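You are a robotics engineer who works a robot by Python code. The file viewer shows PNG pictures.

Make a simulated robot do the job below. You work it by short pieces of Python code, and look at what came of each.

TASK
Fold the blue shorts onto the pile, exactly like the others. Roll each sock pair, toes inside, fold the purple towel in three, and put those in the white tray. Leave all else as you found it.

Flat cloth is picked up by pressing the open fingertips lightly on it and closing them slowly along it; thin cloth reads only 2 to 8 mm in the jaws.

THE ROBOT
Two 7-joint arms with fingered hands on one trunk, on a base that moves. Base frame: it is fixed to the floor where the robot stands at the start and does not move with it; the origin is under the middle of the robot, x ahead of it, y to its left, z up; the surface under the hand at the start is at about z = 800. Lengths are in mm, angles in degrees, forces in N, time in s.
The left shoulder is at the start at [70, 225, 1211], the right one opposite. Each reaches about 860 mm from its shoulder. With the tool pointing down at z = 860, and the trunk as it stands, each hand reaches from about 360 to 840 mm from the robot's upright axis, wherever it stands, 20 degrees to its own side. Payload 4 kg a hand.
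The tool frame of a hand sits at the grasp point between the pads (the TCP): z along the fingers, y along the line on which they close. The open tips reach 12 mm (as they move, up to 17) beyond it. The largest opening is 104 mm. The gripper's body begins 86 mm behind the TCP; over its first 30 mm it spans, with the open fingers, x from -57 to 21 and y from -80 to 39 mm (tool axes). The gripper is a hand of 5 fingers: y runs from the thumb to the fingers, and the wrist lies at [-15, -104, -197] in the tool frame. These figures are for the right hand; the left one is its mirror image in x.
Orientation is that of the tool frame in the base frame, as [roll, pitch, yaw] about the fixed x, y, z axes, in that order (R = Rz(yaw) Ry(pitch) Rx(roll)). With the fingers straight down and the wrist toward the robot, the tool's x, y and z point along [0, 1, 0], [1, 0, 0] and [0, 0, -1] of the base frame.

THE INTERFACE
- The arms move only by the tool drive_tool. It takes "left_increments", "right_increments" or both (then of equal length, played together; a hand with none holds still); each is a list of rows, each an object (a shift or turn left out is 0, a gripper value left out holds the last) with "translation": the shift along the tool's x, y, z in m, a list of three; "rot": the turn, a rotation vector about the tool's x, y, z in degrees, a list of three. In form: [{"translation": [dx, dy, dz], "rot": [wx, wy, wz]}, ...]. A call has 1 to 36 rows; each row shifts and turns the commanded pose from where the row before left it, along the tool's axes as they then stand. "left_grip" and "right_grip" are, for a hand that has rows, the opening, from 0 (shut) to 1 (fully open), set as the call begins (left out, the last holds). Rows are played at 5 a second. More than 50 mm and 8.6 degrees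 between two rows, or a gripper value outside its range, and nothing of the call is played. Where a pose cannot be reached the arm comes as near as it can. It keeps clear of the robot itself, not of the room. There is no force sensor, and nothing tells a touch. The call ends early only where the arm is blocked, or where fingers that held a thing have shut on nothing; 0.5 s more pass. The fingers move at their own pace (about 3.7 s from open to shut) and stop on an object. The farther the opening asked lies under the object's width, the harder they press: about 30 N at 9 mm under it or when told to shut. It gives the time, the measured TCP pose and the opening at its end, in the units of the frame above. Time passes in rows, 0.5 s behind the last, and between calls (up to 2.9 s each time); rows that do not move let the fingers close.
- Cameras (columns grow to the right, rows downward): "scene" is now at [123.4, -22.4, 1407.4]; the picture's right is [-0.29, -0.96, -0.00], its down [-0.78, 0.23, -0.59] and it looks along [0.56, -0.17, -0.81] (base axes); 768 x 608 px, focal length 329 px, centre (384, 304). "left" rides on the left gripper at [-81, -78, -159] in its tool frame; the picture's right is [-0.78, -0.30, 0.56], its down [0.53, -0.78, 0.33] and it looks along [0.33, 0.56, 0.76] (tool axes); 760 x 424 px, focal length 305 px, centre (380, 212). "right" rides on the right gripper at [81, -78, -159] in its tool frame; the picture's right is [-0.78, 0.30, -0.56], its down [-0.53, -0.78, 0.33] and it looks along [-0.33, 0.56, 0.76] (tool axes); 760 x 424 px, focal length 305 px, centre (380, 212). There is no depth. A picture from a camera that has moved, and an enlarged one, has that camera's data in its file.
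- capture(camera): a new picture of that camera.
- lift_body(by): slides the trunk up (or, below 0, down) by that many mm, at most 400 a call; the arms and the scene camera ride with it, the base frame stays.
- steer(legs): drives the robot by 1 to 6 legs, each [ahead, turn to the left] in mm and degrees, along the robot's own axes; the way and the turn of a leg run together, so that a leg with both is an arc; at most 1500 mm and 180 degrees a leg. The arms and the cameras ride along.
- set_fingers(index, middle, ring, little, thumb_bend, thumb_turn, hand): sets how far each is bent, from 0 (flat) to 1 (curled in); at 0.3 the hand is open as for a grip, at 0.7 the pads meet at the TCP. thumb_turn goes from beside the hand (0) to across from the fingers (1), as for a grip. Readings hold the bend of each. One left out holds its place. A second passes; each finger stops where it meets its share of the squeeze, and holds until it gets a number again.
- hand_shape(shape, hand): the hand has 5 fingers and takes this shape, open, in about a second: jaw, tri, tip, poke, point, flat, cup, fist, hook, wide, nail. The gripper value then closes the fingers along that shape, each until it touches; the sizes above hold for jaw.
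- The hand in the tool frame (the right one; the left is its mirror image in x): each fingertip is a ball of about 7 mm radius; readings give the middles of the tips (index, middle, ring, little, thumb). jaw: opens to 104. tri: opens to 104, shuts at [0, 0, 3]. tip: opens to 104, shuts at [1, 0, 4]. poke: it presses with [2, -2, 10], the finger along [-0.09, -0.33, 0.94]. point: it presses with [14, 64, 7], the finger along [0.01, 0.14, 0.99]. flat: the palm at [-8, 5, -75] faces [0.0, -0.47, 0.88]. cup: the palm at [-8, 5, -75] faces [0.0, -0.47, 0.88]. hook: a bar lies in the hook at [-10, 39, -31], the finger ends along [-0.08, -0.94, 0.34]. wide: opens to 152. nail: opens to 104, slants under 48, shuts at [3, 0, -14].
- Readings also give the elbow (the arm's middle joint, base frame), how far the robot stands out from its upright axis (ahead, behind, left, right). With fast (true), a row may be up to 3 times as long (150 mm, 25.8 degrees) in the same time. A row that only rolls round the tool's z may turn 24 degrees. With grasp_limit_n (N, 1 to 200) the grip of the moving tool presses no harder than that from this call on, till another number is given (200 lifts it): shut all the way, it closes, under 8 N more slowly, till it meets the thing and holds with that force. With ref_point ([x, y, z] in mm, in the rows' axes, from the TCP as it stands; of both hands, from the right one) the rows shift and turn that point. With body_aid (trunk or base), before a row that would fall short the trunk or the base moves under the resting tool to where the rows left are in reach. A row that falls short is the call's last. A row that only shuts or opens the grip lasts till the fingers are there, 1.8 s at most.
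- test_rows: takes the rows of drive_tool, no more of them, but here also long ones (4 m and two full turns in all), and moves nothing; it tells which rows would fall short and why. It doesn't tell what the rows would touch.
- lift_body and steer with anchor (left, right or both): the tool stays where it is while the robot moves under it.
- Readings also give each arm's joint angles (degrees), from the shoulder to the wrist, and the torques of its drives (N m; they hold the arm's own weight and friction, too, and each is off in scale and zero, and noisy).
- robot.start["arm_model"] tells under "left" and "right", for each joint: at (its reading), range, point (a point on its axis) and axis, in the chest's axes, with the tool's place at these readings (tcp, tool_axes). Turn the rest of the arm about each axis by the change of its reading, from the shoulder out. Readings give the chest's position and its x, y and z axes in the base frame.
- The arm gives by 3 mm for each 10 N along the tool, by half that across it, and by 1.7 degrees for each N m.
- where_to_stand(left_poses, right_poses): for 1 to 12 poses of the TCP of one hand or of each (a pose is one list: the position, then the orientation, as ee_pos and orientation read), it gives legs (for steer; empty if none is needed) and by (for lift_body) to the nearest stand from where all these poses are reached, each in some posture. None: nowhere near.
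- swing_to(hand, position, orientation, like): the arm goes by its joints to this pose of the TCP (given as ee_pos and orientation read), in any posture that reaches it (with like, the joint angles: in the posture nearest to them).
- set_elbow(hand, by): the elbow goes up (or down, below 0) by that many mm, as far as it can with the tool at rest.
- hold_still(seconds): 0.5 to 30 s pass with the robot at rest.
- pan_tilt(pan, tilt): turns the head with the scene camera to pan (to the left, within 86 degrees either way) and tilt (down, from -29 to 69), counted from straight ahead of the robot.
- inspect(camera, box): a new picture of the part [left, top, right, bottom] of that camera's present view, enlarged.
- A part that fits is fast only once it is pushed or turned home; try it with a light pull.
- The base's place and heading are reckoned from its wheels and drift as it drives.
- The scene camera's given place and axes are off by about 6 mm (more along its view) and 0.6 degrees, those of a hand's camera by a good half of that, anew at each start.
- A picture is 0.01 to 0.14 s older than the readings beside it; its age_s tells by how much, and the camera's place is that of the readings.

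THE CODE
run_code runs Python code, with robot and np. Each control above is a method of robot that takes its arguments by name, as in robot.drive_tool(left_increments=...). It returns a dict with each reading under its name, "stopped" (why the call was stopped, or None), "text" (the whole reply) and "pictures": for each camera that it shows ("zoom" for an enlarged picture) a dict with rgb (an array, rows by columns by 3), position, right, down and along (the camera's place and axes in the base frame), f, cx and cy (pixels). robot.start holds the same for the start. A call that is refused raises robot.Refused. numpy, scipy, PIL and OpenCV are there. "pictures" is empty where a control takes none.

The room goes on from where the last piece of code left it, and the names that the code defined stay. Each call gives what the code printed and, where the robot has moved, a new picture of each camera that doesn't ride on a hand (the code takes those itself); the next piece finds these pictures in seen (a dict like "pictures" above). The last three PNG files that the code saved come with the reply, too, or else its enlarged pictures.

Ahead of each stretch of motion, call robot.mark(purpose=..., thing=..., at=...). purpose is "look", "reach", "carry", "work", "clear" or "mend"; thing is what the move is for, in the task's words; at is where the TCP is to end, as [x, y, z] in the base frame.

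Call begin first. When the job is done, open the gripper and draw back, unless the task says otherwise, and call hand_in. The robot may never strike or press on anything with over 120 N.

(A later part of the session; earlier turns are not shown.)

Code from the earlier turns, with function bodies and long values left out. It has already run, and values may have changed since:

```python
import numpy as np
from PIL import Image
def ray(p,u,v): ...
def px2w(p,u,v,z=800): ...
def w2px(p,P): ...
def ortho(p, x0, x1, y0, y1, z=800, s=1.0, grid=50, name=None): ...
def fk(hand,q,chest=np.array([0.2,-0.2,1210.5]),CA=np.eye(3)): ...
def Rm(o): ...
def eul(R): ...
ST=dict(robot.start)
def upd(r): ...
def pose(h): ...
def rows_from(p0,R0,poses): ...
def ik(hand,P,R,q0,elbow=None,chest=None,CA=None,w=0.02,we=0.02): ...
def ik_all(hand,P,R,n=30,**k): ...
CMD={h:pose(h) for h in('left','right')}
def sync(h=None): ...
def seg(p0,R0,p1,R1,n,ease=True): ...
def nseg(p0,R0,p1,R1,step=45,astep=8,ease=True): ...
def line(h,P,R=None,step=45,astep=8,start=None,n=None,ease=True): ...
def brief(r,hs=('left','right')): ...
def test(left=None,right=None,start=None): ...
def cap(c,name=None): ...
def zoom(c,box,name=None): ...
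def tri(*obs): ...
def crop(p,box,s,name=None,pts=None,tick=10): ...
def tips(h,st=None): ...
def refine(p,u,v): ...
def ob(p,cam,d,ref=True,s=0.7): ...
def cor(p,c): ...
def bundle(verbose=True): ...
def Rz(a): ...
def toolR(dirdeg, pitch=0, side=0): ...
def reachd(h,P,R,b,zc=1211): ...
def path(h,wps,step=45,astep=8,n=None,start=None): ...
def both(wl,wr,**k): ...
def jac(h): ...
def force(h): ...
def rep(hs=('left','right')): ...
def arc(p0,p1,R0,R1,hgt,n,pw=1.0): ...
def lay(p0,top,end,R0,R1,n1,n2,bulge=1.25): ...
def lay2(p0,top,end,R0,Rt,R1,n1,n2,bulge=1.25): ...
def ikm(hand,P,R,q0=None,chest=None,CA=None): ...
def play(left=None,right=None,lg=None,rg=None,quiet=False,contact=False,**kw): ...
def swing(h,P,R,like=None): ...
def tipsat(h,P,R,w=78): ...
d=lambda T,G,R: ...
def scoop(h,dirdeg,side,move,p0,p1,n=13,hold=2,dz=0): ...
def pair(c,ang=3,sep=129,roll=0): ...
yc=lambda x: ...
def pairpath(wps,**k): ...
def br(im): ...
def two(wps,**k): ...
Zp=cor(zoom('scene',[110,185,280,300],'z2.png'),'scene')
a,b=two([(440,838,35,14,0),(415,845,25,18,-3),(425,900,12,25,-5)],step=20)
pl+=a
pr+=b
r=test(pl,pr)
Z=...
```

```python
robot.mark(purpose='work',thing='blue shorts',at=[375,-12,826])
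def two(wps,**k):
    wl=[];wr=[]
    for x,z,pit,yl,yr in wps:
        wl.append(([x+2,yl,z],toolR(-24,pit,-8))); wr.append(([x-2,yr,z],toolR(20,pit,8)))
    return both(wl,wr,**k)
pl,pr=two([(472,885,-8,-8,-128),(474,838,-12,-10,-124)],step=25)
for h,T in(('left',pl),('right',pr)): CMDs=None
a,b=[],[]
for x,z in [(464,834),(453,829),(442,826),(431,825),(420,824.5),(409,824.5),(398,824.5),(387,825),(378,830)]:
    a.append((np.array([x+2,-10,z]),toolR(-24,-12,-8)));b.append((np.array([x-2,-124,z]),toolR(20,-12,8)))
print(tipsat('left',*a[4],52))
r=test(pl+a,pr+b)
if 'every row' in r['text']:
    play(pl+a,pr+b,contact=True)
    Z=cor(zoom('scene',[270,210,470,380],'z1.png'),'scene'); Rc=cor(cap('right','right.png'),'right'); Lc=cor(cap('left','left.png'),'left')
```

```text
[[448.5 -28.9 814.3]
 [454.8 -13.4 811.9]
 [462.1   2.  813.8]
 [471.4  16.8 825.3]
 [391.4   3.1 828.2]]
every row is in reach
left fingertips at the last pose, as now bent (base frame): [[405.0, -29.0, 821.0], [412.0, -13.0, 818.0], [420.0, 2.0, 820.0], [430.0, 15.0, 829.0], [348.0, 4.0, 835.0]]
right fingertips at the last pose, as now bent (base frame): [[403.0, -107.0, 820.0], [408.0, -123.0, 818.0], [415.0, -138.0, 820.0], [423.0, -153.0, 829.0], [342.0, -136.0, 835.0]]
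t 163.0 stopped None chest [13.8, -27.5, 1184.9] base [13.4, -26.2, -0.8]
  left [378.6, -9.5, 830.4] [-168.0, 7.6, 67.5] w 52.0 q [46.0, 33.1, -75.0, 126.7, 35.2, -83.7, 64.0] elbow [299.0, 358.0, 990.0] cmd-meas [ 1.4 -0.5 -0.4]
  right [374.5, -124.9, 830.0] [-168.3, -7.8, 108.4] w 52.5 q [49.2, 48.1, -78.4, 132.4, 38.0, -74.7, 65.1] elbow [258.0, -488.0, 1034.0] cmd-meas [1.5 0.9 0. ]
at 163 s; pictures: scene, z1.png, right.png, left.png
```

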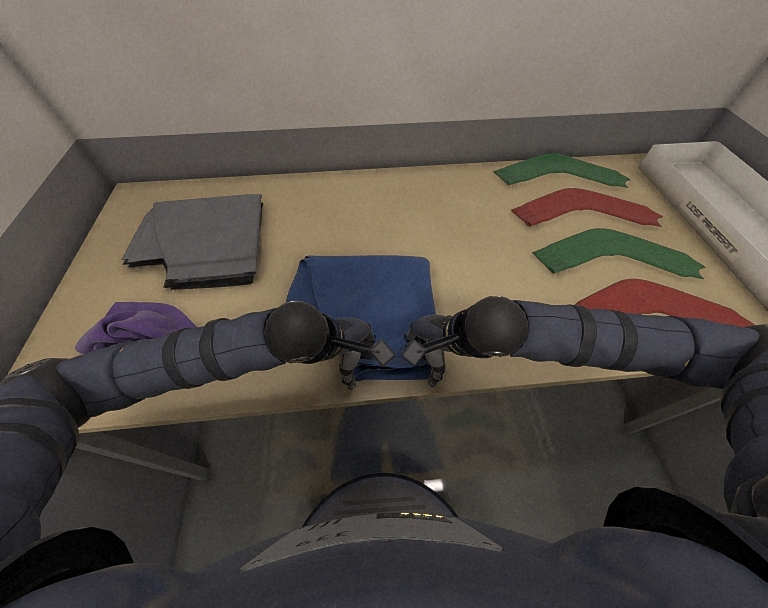

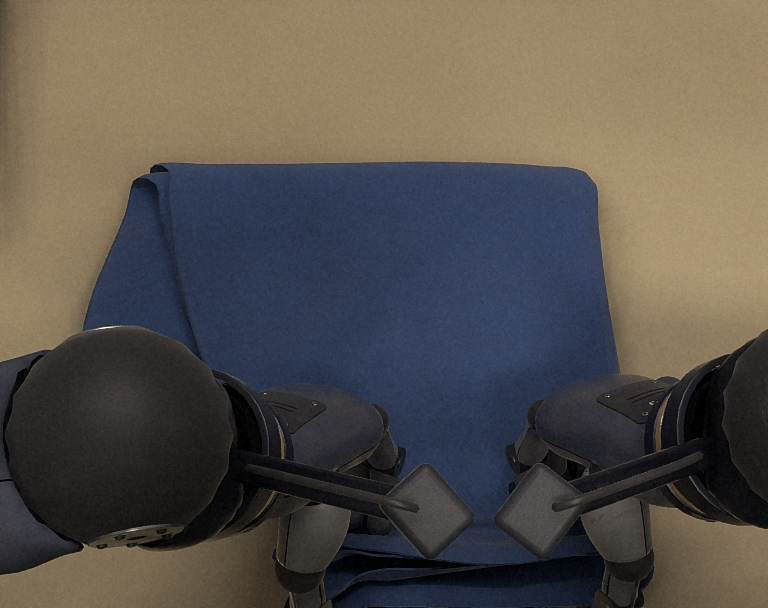

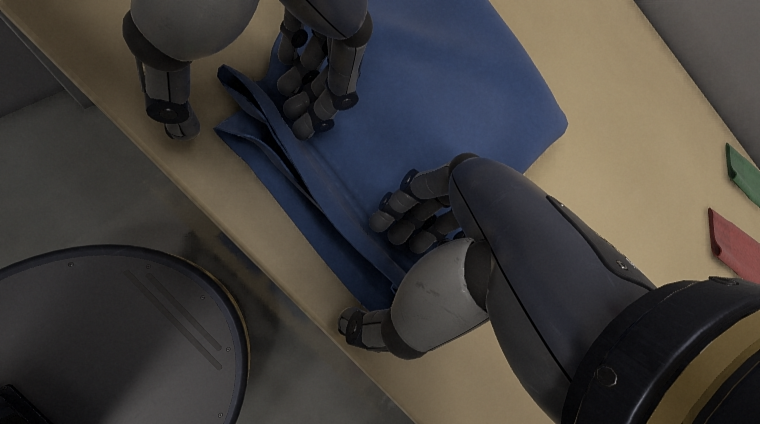

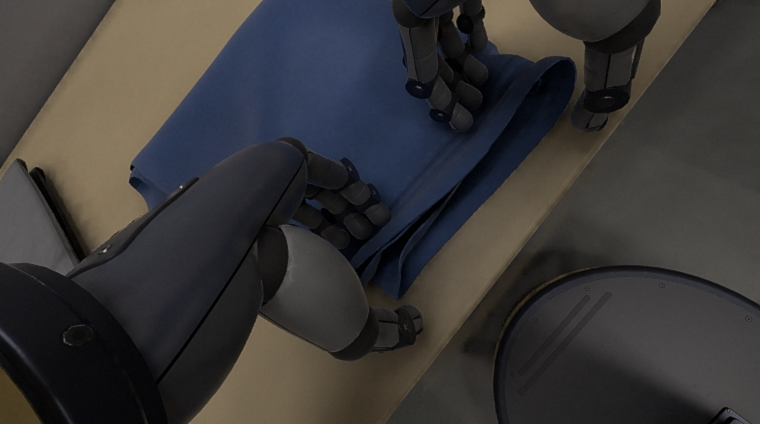

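```python
Zr=cor(zoom('right',[190,40,450,340],'right.png'),'right'); Zl=cor(zoom('left',[330,30,610,320],'left.png'),'left')
Z=cor(zoom('scene',[310,320,470,410],'z1.png'),'scene')
print('fold',px2w(cor(cap('scene'),'scene'),360,256,824))
```

```text
fold [657.3 -20.2 824. ]
at 163 s; pictures: right.png, left.png, z1.png
```

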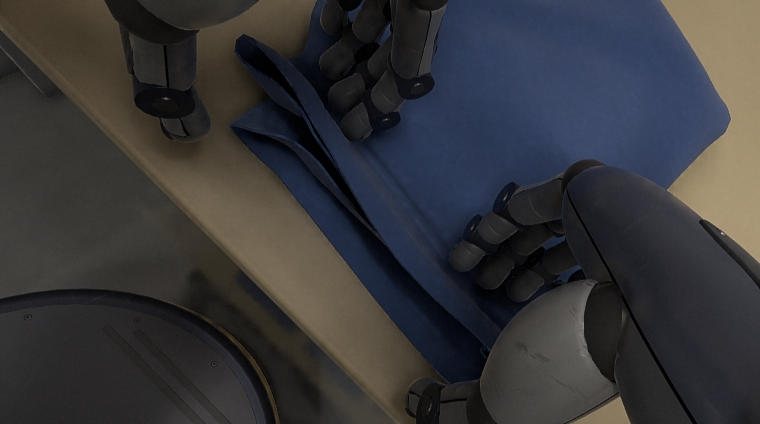

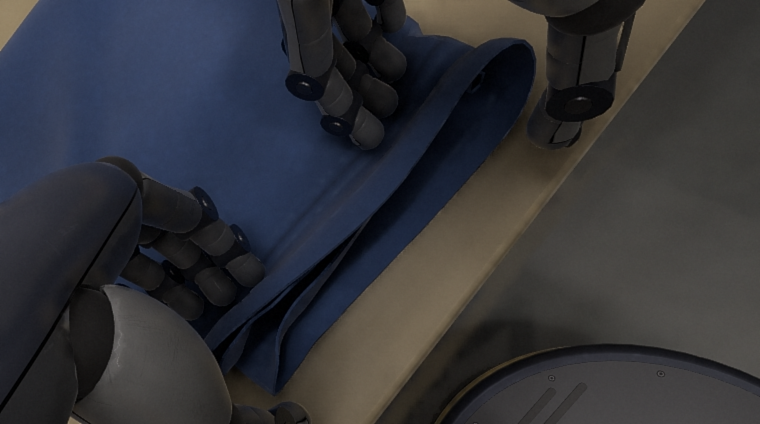

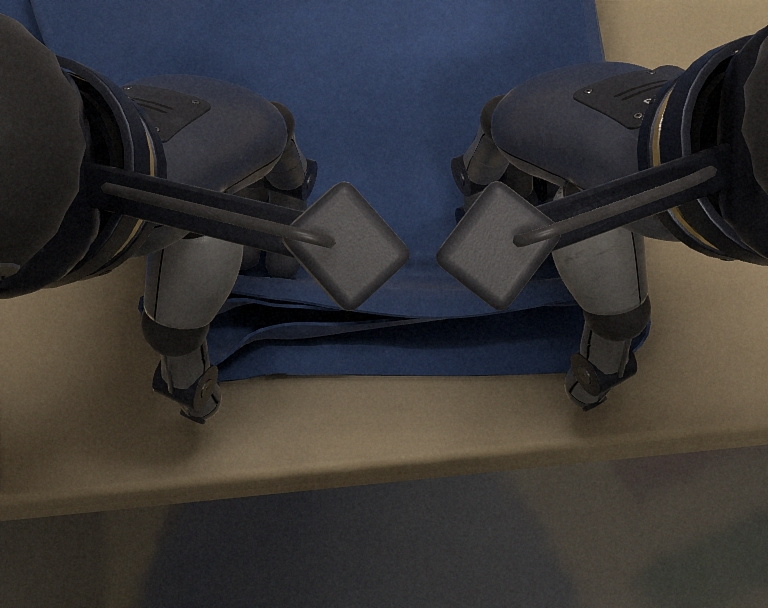

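```python
robot.mark(purpose='mend',thing='blue shorts',at=[400,-25,815])
print(tri((Zr,231,126),(Zl,276,395)),tri((Zr,243,35),(Zl,222,372)),px2w(Zl,535,60,820))
pl,pr=two([(378,828,2,-16,-132),(376,813.5,9,-17,-134)],step=12)
print(tipsat('left',*pl[-1],52),tipsat('right',*pr[-1],52))
a=scoop('left',-24,-8,20,9,22,n=9,hold=0);
r=test(pl,pr)
```

```text
(array([364. ,   6.5, 810.6]), np.float64(0.4)) (array([365.6,  -5.5, 883.3]), np.float64(2.2)) [ 365.5 -167.5  820. ]
[[405.9 -36.6 815.4]
 [413.1 -21.3 813. ]
 [419.7  -5.7 814.9]
 [425.   10.8 826.5]
 [348.2  -4.2 805.1]] [[ 403.2 -116.4  815.4]
 [ 409.3 -132.1  813. ]
 [ 414.8 -148.1  814.9]
 [ 419.  -165.   826.5]
 [ 343.4 -144.6  805.1]]
every row is in reach
left fingertips at the last pose, as now bent (base frame): [[405.0, -36.0, 816.0], [412.0, -21.0, 814.0], [420.0, -6.0, 816.0], [426.0, 9.0, 826.0], [347.0, -4.0, 806.0]]
right fingertips at the last pose, as now bent (base frame): [[402.0, -117.0, 816.0], [408.0, -133.0, 813.0], [414.0, -148.0, 815.0], [419.0, -163.0, 825.0], [341.0, -146.0, 805.0]]
at 163 s; pictures: scene
```

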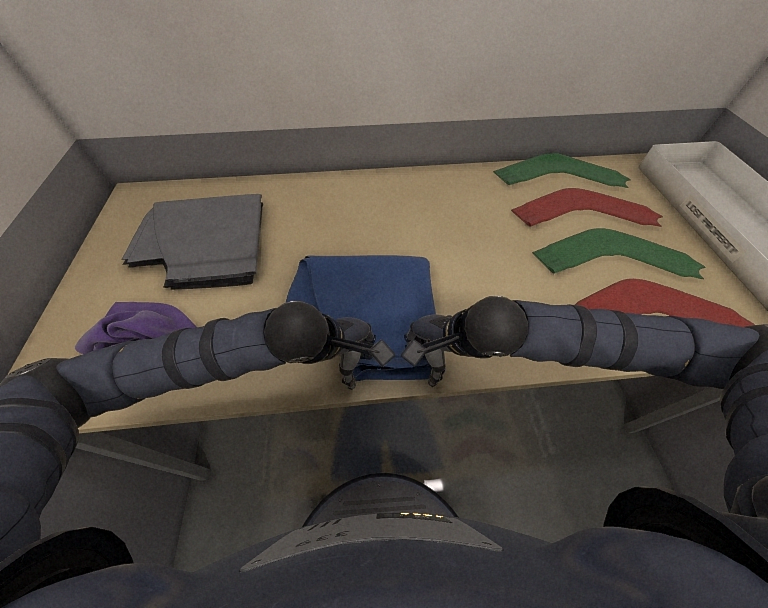

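```python
play(pl,pr,contact=True,quiet=True)
play(scoop('left',-24,-8,12,9,18,n=9,hold=2,dz=-0.5),scoop('right',20,8,12,9,18,n=9,hold=2,dz=-0.5),lg=0,rg=0,contact=True); rep()
Zr=cor(zoom('right',[190,40,450,340],'right.png'),'right'); Zl=cor(zoom('left',[330,30,610,320],'left.png'),'left')
```

```text
t 167.0 stopped None chest [12.8, -27.2, 1185.4] base [13.5, -26.2, -0.8]
  left [387.0, -23.3, 817.8] [161.1, 7.6, 63.1] w 0.0 q [30.9, 39.8, -82.1, 131.3, -12.9, -64.2, 73.6] elbow [229.0, 391.0, 958.0] cmd-meas [ 2.   1.4 -4.8]
  right [383.6, -128.3, 817.9] [161.3, -7.7, 112.9] w 0.0 q [27.9, 57.2, -79.2, 136.2, -14.5, -53.7, 79.1] elbow [172.0, -521.0, 1015.0] cmd-meas [ 1.7 -1.6 -4.9]
left z [387.0, -23.3, 817.8] d [-2.  -1.4  4.8] F [  9.4 -13.4   8. ] w 0.0 tips [[-7.7, 4.5, 5.3], [11.6, 5.9, 5.6], [-1.2, -12.1, 4.2]]
right z [383.6, -128.3, 817.9] d [-1.7  1.6  4.9] F [16.  10.5  6.5] w 0.0 tips [[7.0, 3.0, 4.3], [-12.1, 3.6, 4.0], [0.5, -9.8, 2.7]]
at 167 s; pictures: scene, right.png, left.png
```

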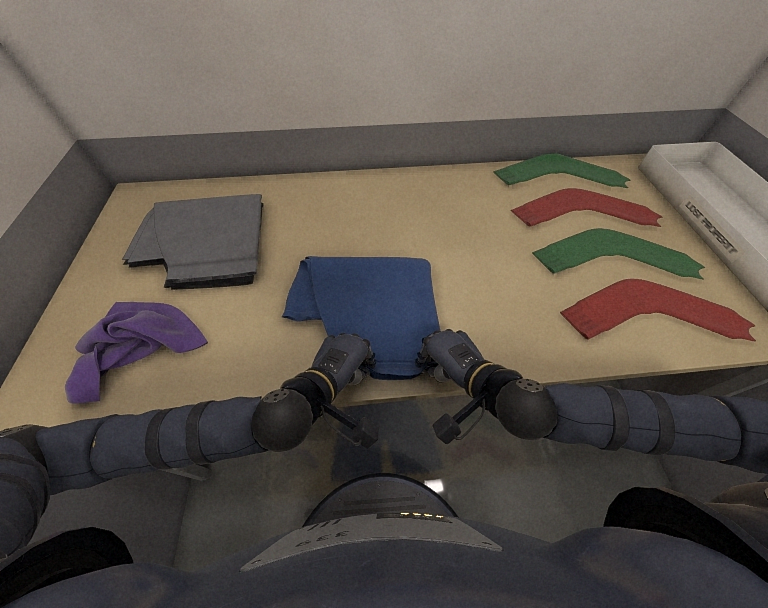

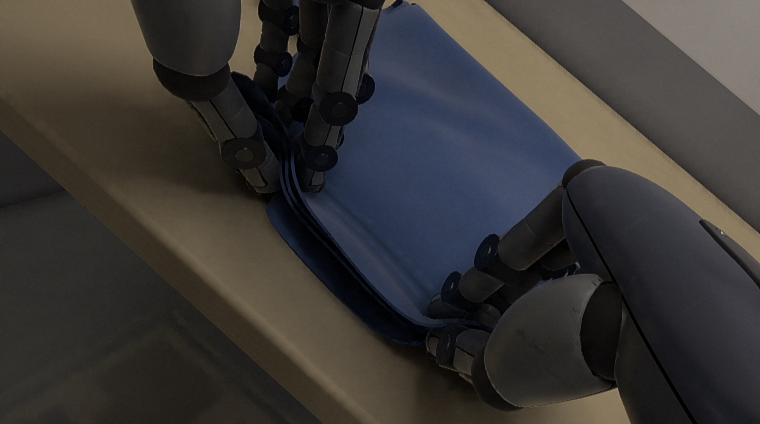

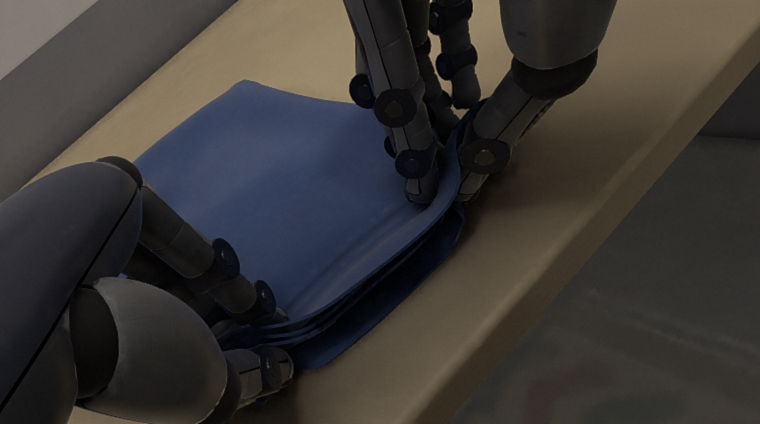

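```python
def two(wps,**k):
    wl=[];wr=[]
    for x,z,pit,yl,yr in wps:
        wl.append(([x+2,yl,z],toolR(-24,pit,-8))); wr.append(([x-2,yr,z],toolR(20,pit,8)))
    return both(wl,wr,**k)
pl,pr=two([(405,870,14,-23,-131),(490,985,14,-23,-134),(620,1050,30,-24,-137),(735,1010,45,-26,-139)],step=32)
r=test(pl,pr)
if 'every row' in r['text']:
    play(pl,pr)
    Z=cor(zoom('scene',[250,130,510,350],'z1.png'),'scene'); Rc=cor(cap('right','right.png'),'right'); Lc=cor(cap('left','left.png'),'left')
```

```text
every row is in reach
left fingertips at the last pose, as now bent (base frame): [[738.0, -36.0, 1011.0], [750.0, -19.0, 1010.0], [750.0, -3.0, 1009.0], [751.0, 15.0, 1017.0], [731.0, -25.0, 1001.0]]
right fingertips at the last pose, as now bent (base frame): [[733.0, -130.0, 1011.0], [741.0, -146.0, 1010.0], [745.0, -163.0, 1008.0], [744.0, -181.0, 1016.0], [726.0, -139.0, 1002.0]]
t 171.7 stopped None chest [14.4, -27.5, 1184.3] base [13.4, -26.2, -0.8]
  left [736.9, -26.9, 1010.3] [134.8, 5.4, 60.1] w 0.0 q [56.3, 25.3, -58.3, 85.5, 13.1, -26.5, 49.8] elbow [349.0, 318.0, 1024.0] cmd-meas [ 0.1  0.9 -0.3]
  right [732.6, -138.4, 1010.2] [134.7, -5.8, 116.0] w 0.0 q [56.5, 38.0, -59.8, 89.8, 17.1, -21.5, 52.7] elbow [309.1, -446.0, 1043.0] cmd-meas [ 0.4 -0.6 -0.2]
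at 172 s; pictures: scene, z1.png, right.png, left.png
```

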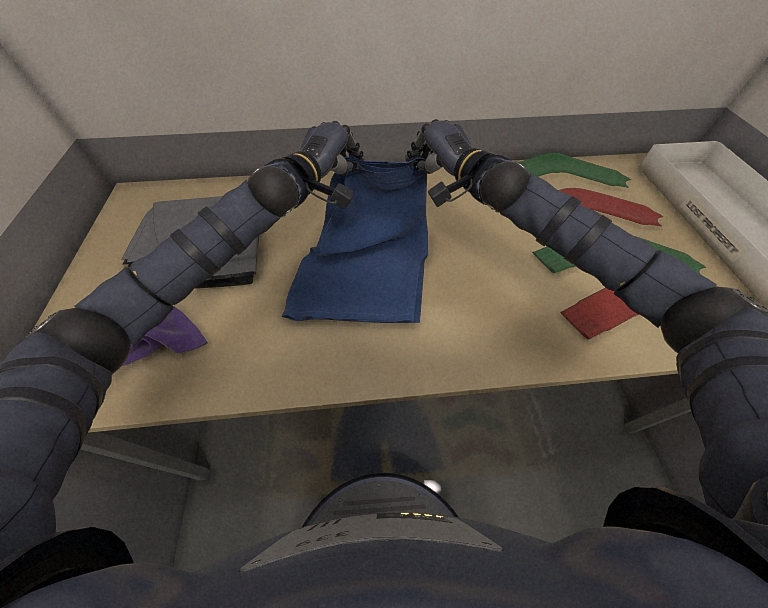

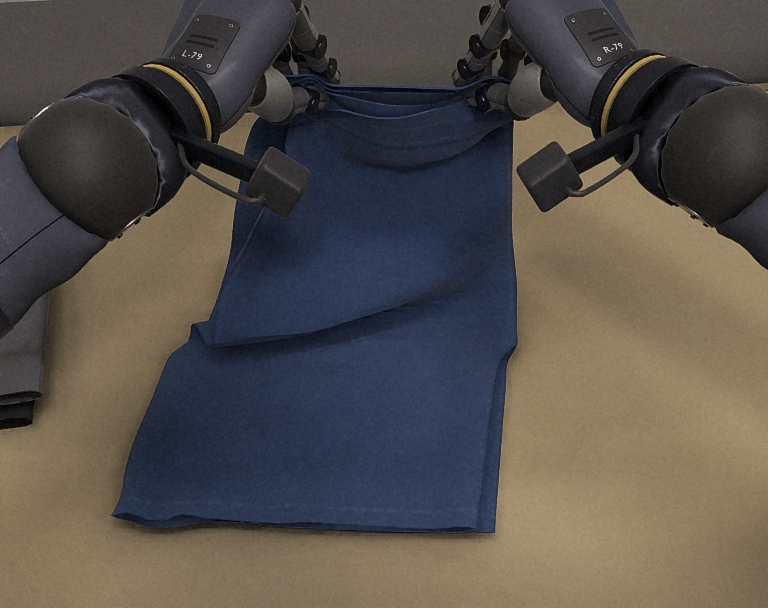

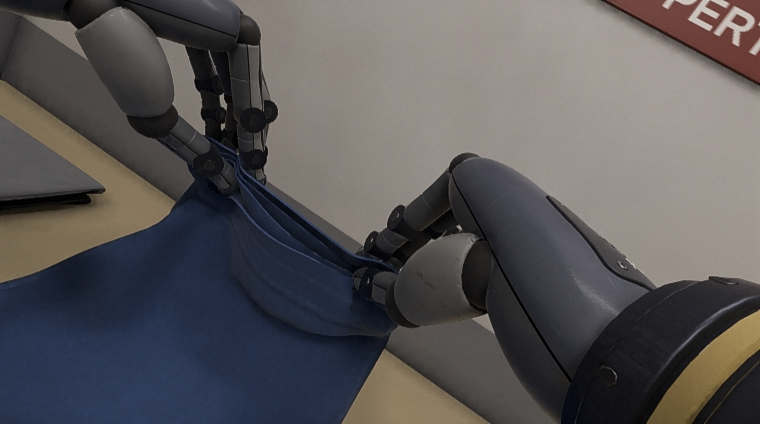

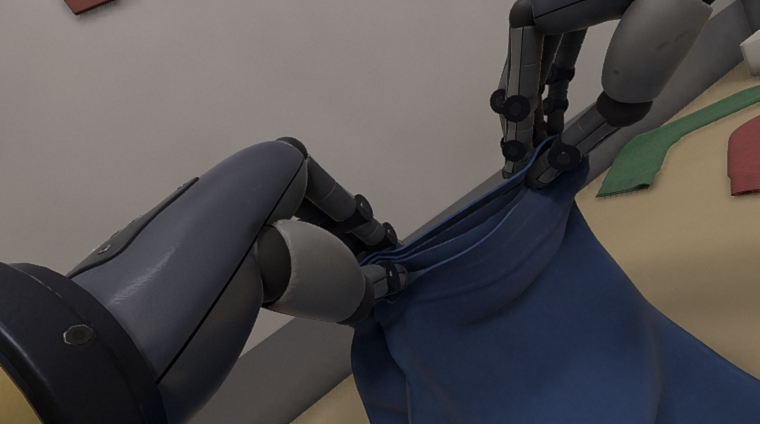

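```python
print('hem',px2w(Z,112,516,810),px2w(Z,495,533,804))
pl,pr=two([(650,985,42,-22,-138),(540,920,42,-16,-137),(462,850,46,-13,-135)],step=24)
r=test(pl,pr)
if 'every row' in r['text']:
    play(pl,pr)
    Z=cor(zoom('scene',[270,210,470,380],'z1.png'),'scene'); Rc=cor(cap('right','right.png'),'right'); Lc=cor(cap('left','left.png'),'left')
    ortho(Z,380,760,-240,200,z=822,s=1.8,name='o.png');
```

```text
hem [513.  147.6 810. ] [ 480.9 -137.3  804. ]
every row is in reach
left fingertips at the last pose, as now bent (base frame): [[466.0, -23.0, 852.0], [473.0, -6.0, 849.0], [477.0, 11.0, 848.0], [478.0, 29.0, 856.0], [458.0, -13.0, 842.0]]
right fingertips at the last pose, as now bent (base frame): [[461.0, -127.0, 851.0], [467.0, -143.0, 848.0], [470.0, -160.0, 847.0], [471.0, -178.0, 856.0], [455.0, -135.0, 842.0]]
t 177.6 stopped None chest [13.7, -27.4, 1184.9] base [13.4, -26.2, -0.8]
  left [461.7, -16.6, 850.7] [133.6, 5.5, 60.0] w 0.0 q [0.2, 32.3, -47.7, 120.9, -42.5, -27.5, 69.7] elbow [104.0, 360.0, 898.0] cmd-meas [ 2.3  3.6 -0.7]
  right [457.9, -131.4, 850.5] [133.5, -5.8, 116.1] w 0.0 q [-10.5, 39.8, -33.7, 123.8, -43.8, -18.9, 75.6] elbow [47.0, -456.0, 926.0] cmd-meas [ 2.1 -3.6 -0.5]
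at 178 s; pictures: scene, right.png, left.png, o.png
```

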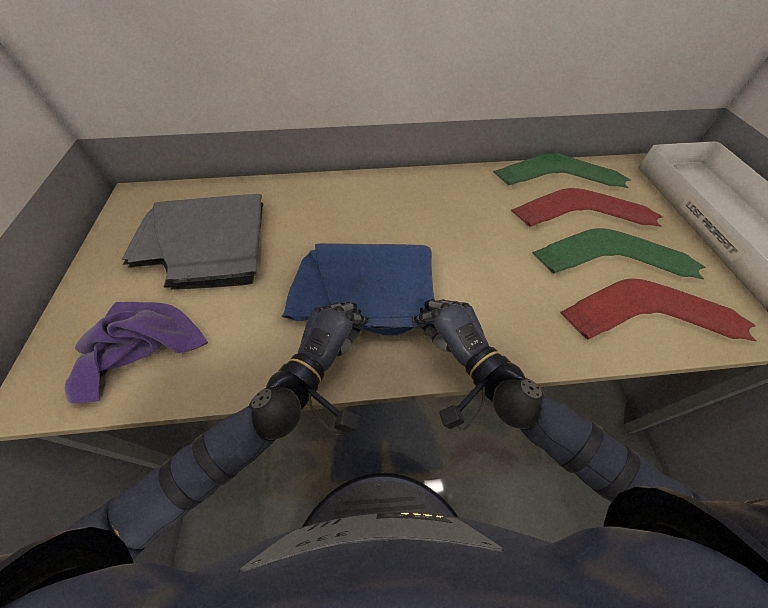

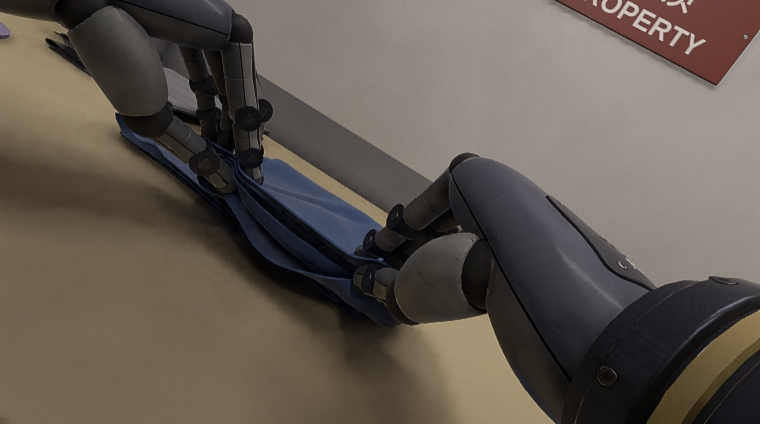

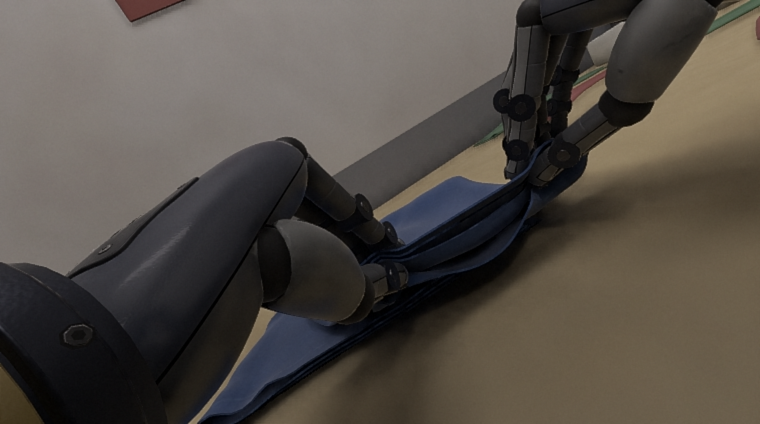

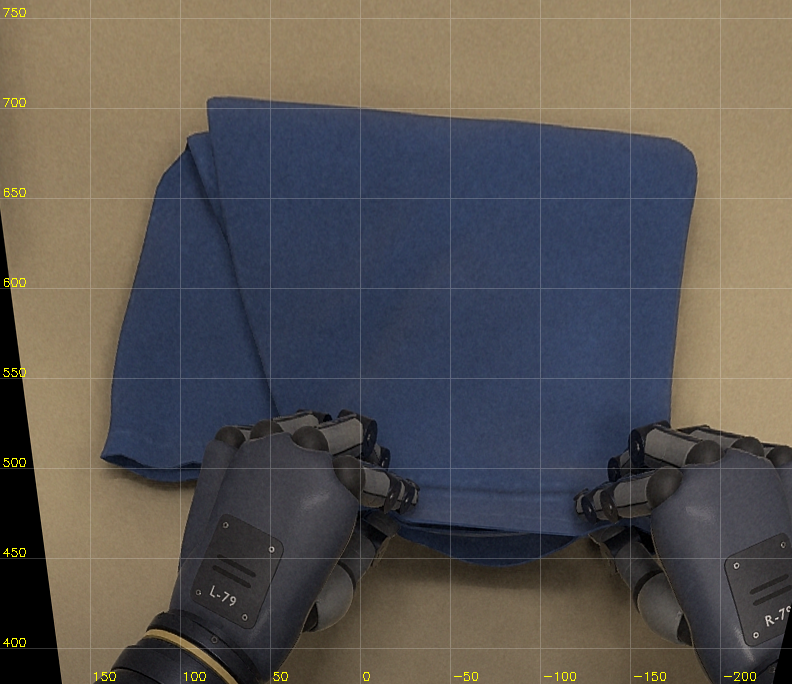

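```python
RL_,RR_=toolR(-26,46,-8),toolR(17,46,8)
pl=line('left',[441,-14,836],RL_,n=4);pr=line('right',[429,-128,836],RR_,n=4)
r=test(pl,pr)
play(pl,pr,quiet=True)
robot.mark(purpose='clear',thing='blue shorts',at=[420,0,900])
pl=[CMD['left']]*2;pr=[CMD['right']]*2
a,b=both([([405,-6,838],toolR(-26,36,-8)),([398,0,860],toolR(-25,20,-8)),([430,10,915],toolR(-20,8,-8))],[([393,-130,838],toolR(17,36,8)),([388,-134,860],toolR(17,20,8)),([425,-140,915],toolR(14,8,8))],step=20)
r=test(pl+a,pr+b)
if 'every row' in r['text']:
    play(pl+a,pr+b,lg=0.45,rg=0.45)
    Z=cor(zoom('scene',[270,210,470,380],'z1.png'),'scene'); Rc=cor(cap('right','right.png'),'right'); Lc=cor(cap('left','left.png'),'left')
```

```text
every row is in reach
left fingertips at the last pose, as now bent (base frame): [[443.0, -24.0, 838.0], [450.0, -8.0, 835.0], [455.0, 10.0, 834.0], [457.0, 27.0, 843.0], [436.0, -14.0, 829.0]]
right fingertips at the last pose, as now bent (base frame): [[431.0, -120.0, 836.0], [437.0, -137.0, 834.0], [438.0, -153.0, 833.0], [438.0, -172.0, 842.0], [425.0, -128.0, 829.0]]
every row is in reach
left fingertips at the last pose, as now bent (base frame): [[432.0, 0.0, 913.0], [436.0, 18.0, 910.0], [439.0, 36.0, 912.0], [445.0, 51.0, 922.0], [421.0, 11.0, 912.0]]
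right fingertips at the last pose, as now bent (base frame): [[426.0, -132.0, 912.0], [430.0, -150.0, 910.0], [430.0, -167.0, 911.0], [435.0, -183.0, 921.0], [417.0, -141.0, 911.0]]
t 182.7 stopped None chest [14.0, -27.4, 1184.9] base [13.4, -26.2, -0.8]
  left [428.9, 9.9, 916.3] [172.0, 7.7, 69.0] w 47.2 q [31.0, 32.1, -51.0, 137.2, 20.3, -87.7, 51.5] elbow [248.0, 356.0, 945.0] cmd-meas [ 1.1  0.1 -1.3]
  right [423.8, -140.5, 914.8] [171.7, -7.8, 105.1] w 47.8 q [23.2, 42.7, -41.4, 141.8, 23.6, -83.0, 51.1] elbow [190.0, -469.0, 960.0] cmd-meas [1.2 0.5 0.2]
at 183 s; pictures: scene, z1.png, right.png, left.png
```

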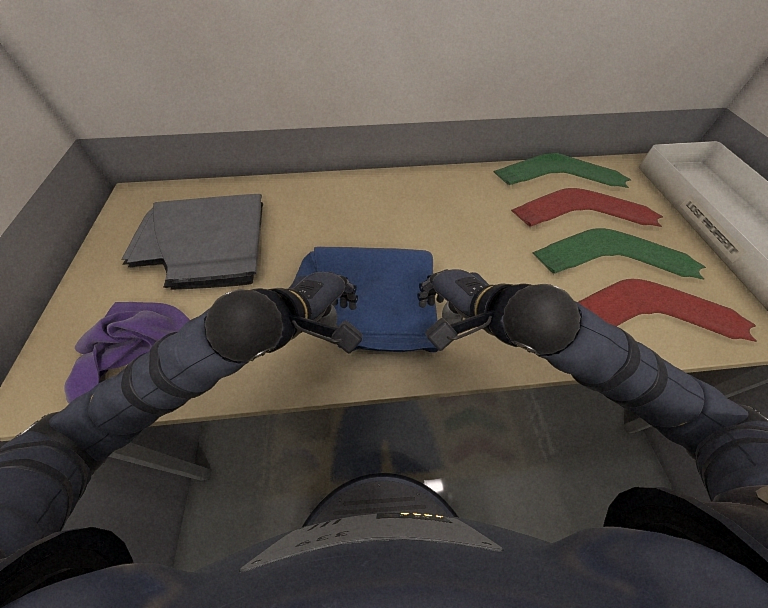

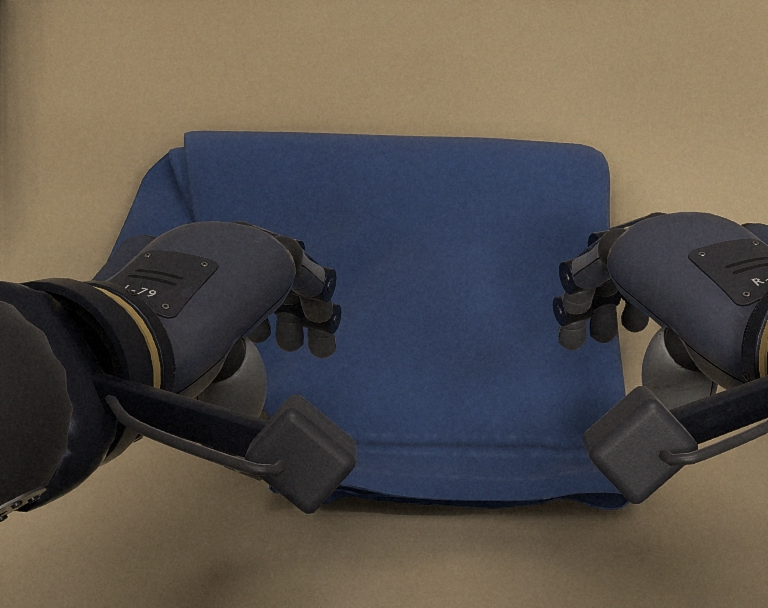

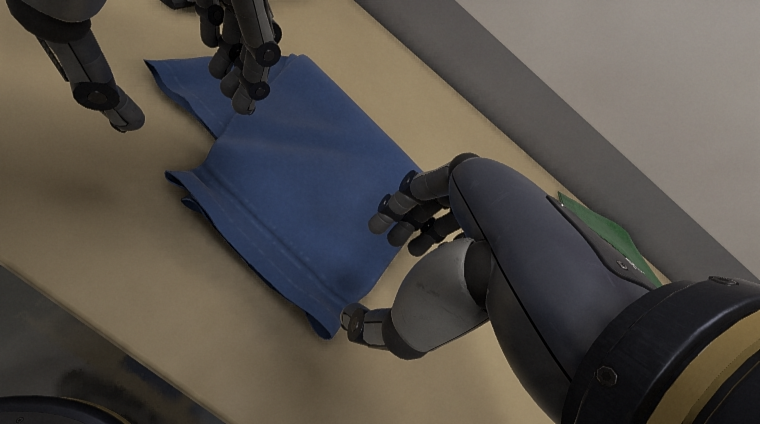

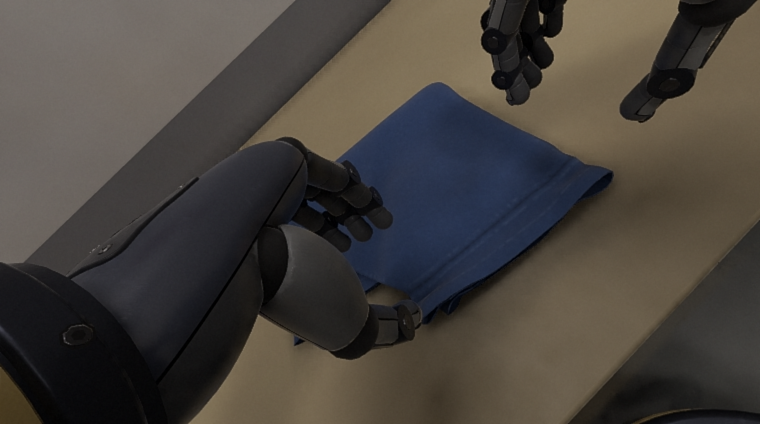

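```python
fL,fR=px2w(Z,190,132,823),px2w(Z,585,146,823); print(fL,fR)
ax=np.degrees(np.arctan2(-(fL-fR)[0],(fL-fR)[1])); print(ax)
def foldpt(y): return np.array([np.interp(y,[fR[1],fL[1]],[fR[0],fL[0]]),y,0])
ud=lambda d: np.array([np.cos(np.radians(d)),np.sin(np.radians(d)),0])
dL,dR=-16,6
GL=foldpt(48)-8*ud(dL)+[0,0,813.5]; GR=foldpt(-140)-8*ud(dR)+[0,0,813.5]
RL_,RR_=toolR(dL,-6.2),toolR(dR,-6.2)
print(GL,GR,tipsat('left',GL,RL_),tipsat('right',GR,RR_),sep='\n')
robot.mark(purpose='reach',thing='blue shorts',at=GL.tolist())
pl,pr=both([(GL+[-30,0,75],RL_),(GL+[0,0,35],RL_)],[(GR+[-30,0,75],RR_),(GR+[0,0,35],RR_)],step=40)
r=test(pl,pr)
if 'every row' in r['text']:
    play(pl,pr,lg=0.75,rg=0.75)
    Z=cor(zoom('scene',[260,200,480,380],'z1.png'),'scene'); Rc=cor(cap('right','right.png'),'right'); Lc=cor(cap('left','left.png'),'left')
```

```text
[694.5  82.8 823. ] [ 663.3 -174.9  823. ]
-6.905937503613657
[682.6  50.2 813.5]
[ 659.6 -140.8  813.5]
[[724.8  31.9 804.3]
 [729.5  48.2 804.2]
 [734.5  64.  808.5]
 [740.2  78.4 822.4]
 [638.   63.  815.2]]
[[ 704.3 -130.1  804.3]
 [ 706.1 -147.   804.2]
 [ 708.2 -163.4  808.5]
 [ 711.4 -178.6  822.4]
 [ 613.5 -145.7  815.2]]
every row is in reach
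left fingertips at the last pose, as now bent (base frame): [[708.0, 36.0, 843.0], [714.0, 52.0, 843.0], [718.0, 68.0, 846.0], [726.0, 82.0, 859.0], [651.0, 59.0, 851.0]]
right fingertips at the last pose, as now bent (base frame): [[688.0, -132.0, 842.0], [690.0, -149.0, 842.0], [692.0, -164.0, 846.0], [697.0, -180.0, 858.0], [626.0, -144.0, 850.0]]
t 185.1 stopped None chest [14.2, -27.5, 1185.0] base [13.4, -26.2, -0.8]
  left [681.7, 49.3, 849.7] [-173.8, -0.1, 74.0] w 77.8 q [54.7, 15.7, -50.0, 70.5, 35.6, -72.9, 23.5] elbow [358.0, 267.0, 1010.0] cmd-meas [ 0.9  0.9 -1.2]
  right [658.7, -140.9, 849.0] [-174.0, -0.1, 96.2] w 77.0 q [50.4, 18.2, -47.3, 78.6, 29.7, -78.2, 32.7] elbow [333.0, -346.0, 993.0] cmd-meas [ 0.9  0.1 -0.5]
at 185 s; pictures: scene, z1.png, right.png, left.png
```

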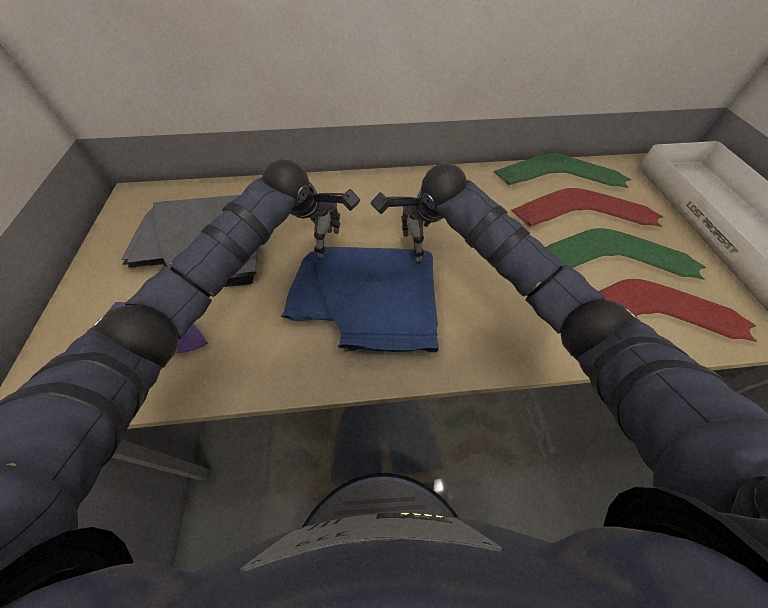

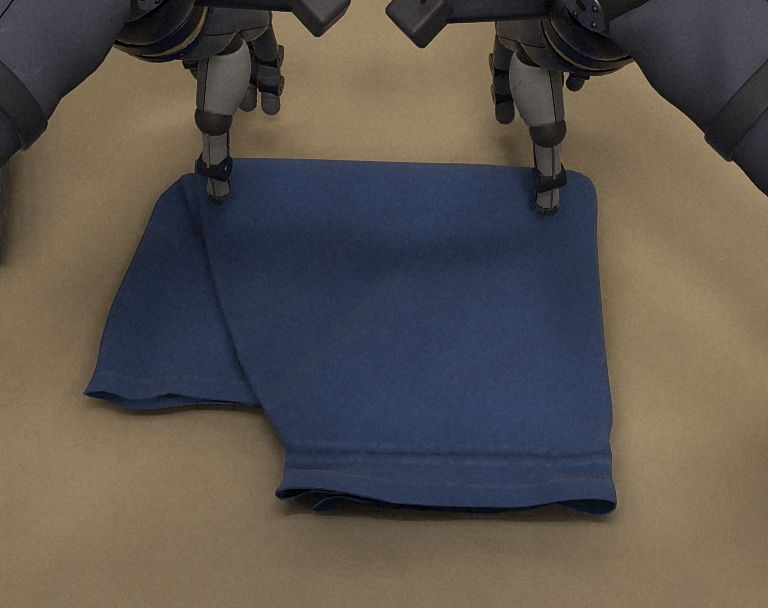

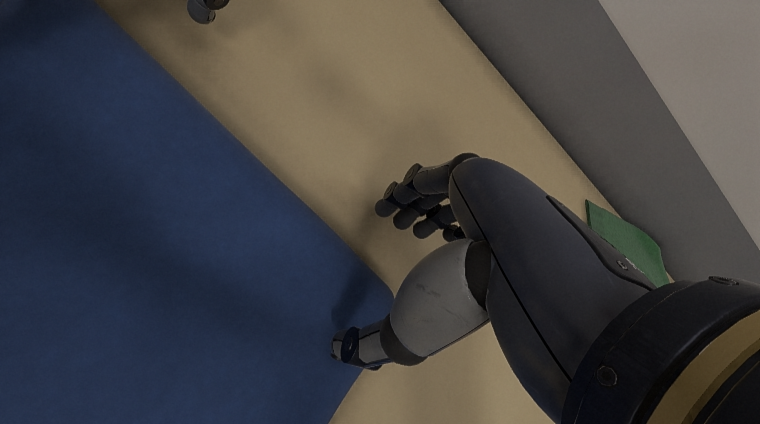

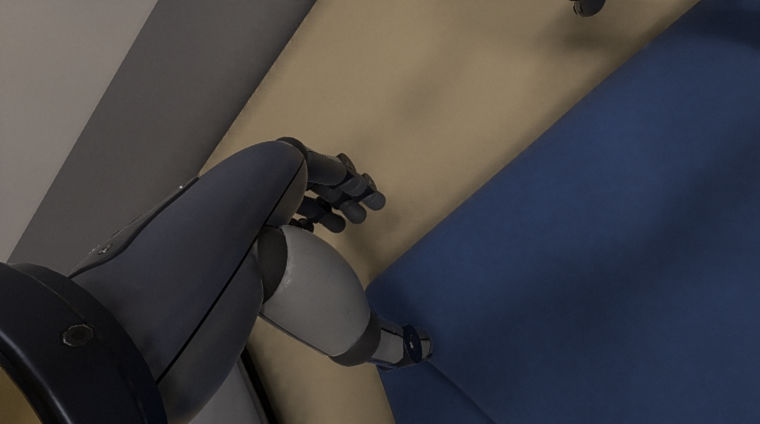

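```python
BP=dict(hem=px2w(Z,84,394,810),wL=px2w(Z,277,494,817),wR=px2w(Z,617,510,812))
print(BP, tri((Z,597,185),(Rc,394,293)))
a=ortho(Lc,560,760,-220,140,z=815,s=2.5,grid=20);b=ortho(Rc,560,760,-220,140,z=815,s=2.5,grid=20)
Image.fromarray(br(np.vstack([a,b]))).save('o.png')
```

```text
{'hem': array([513.6, 148.5, 810. ]), 'wL': array([433. ,  29.7, 817. ]), 'wR': array([ 411.1, -163.7,  812. ])} (array([ 675.4, -195.3,  792.9]), np.float64(2.1))
at 185 s; pictures: o.png
```

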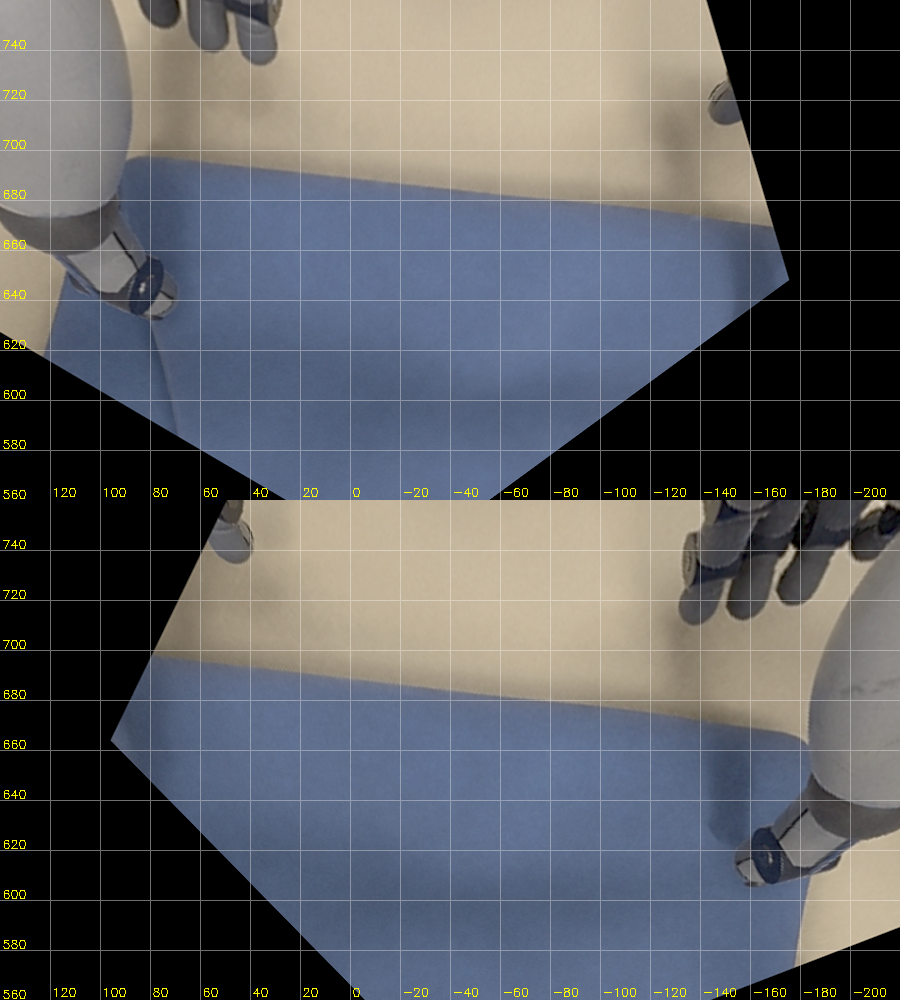

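```python
GL=np.array([683,44,813.5]);GR=np.array([662,-141,813.5])
T0={h:np.array(ST[h+'_joint torques']) for h in('left','right')}
pl,pr=both([(GL,RL_)],[(GR,RR_)],step=15)
play(pl,pr,quiet=True,contact=True); rep()
robot.mark(purpose='work',thing='blue shorts',at=[655,52,815])
play(scoop('left',dL,0,-28,-6.2,-16,dz=0.5),scoop('right',dR,0,-28,-6.2,-16,dz=0.5),lg=0,rg=0,quiet=True,contact=True); rep()
Z=cor(zoom('scene',[260,170,480,380],'z1.png'),'scene'); Rc=cor(cap('right','right.png'),'right'); Lc=cor(cap('left','left.png'),'left')
```

```text
left z [682.5, 43.8, 816.6] d [-0.5 -0.2  3.1] F [-1.7  2.4  4.7] w 77.5 tips [[-5.8, 46.5, 4.4], [11.0, 46.1, 3.9], [0.1, -47.1, 3.8]]
right z [661.2, -140.8, 816.1] d [-0.8  0.2  2.6] F [-1.2 -2.4  4.6] w 77.0 tips [[6.0, 46.3, 4.4], [-10.8, 46.0, 4.8], [-0.7, -46.8, 2.4]]
left z [655.5, 50.6, 816.0] d [-0.6 -1.1  2. ] F [0.9 0.1 2.4] w 0.0 tips [[-7.1, 5.9, 5.4], [10.7, 3.4, 5.0], [-0.1, -17.2, 3.7]]
right z [633.8, -143.1, 816.6] d [-0.4  0.8  2.6] F [0.7 0.6 3.3] w 1.5 tips [[5.9, 4.3, 3.9], [-11.2, 2.1, 4.3], [1.5, -18.2, 4.2]]
at 190 s; pictures: scene, z1.png, right.png, left.png
```

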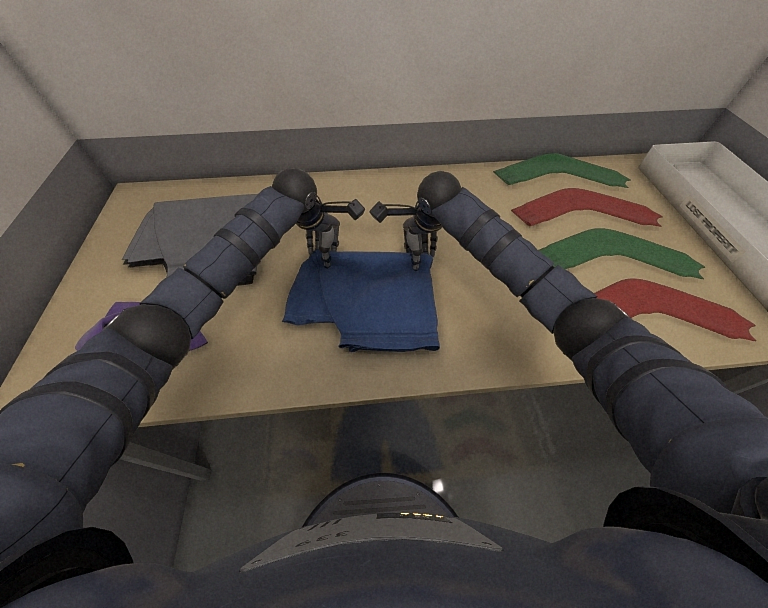

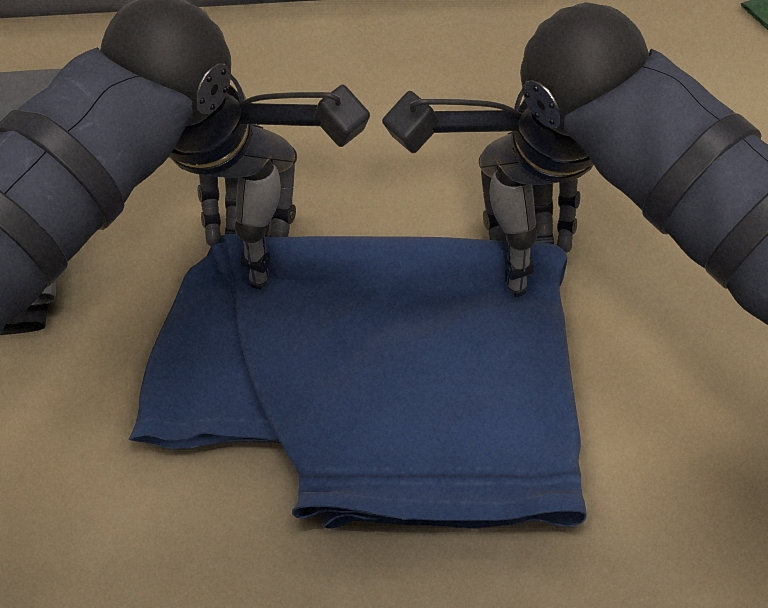

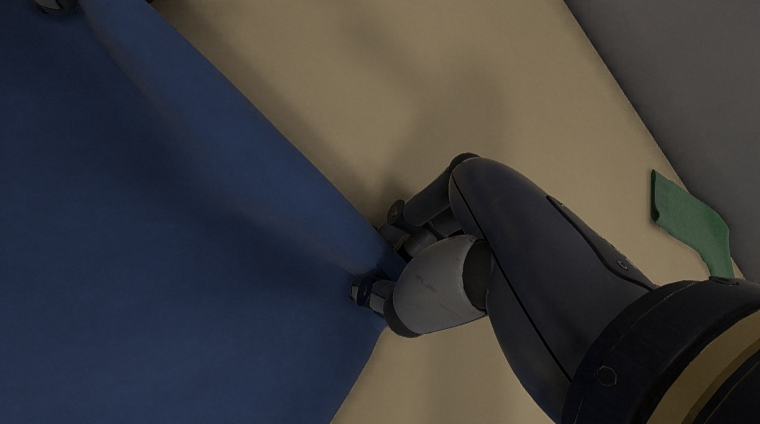

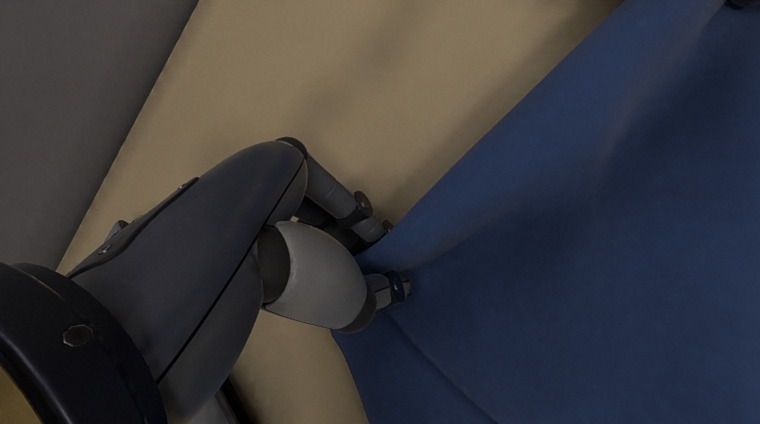

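```python
robot.mark(purpose='carry',thing='blue shorts',at=[837,460,850])
def pk(wps,sep=195,**k):
    wl=[];wr=[]
    for w in wps:
        c,ang,pit=w[:3]; a,b=pair(c,ang,sep); wl.append((a,toolR(ang-9.5,pit))); wr.append((b,toolR(ang+12.5,pit)))
    return both(wl,wr,**k)
pl,pr=pk([([642,-46,850],-6.5,-14),([595,-41,965],-6.5,-2)],step=25)
r=play(pl,pr)
Z=cor(zoom('scene',[240,130,500,380],'z1.png'),'scene'); Rc=cor(cap('right','right.png'),'right'); Lc=cor(cap('left','left.png'),'left')
```

```text
t 192.2 stopped None chest [14.1, -27.5, 1185.0] base [13.5, -26.2, -0.8]
  left [605.3, 55.0, 966.0] [-178.3, -0.3, 74.0] w 0.0 q [55.4, 24.3, -46.0, 100.7, 37.8, -91.4, 34.3] elbow [349.0, 316.0, 1022.0] cmd-meas [ 0.7  0.9 -1. ]
  right [583.5, -137.7, 965.3] [-178.3, 0.0, 95.9] w 0.0 q [52.4, 24.5, -44.2, 106.2, 32.7, -97.6, 42.4] elbow [330.0, -381.0, 1010.0] cmd-meas [ 0.5 -0.2 -0.3]
at 193 s; pictures: scene, z1.png, right.png, left.png
```

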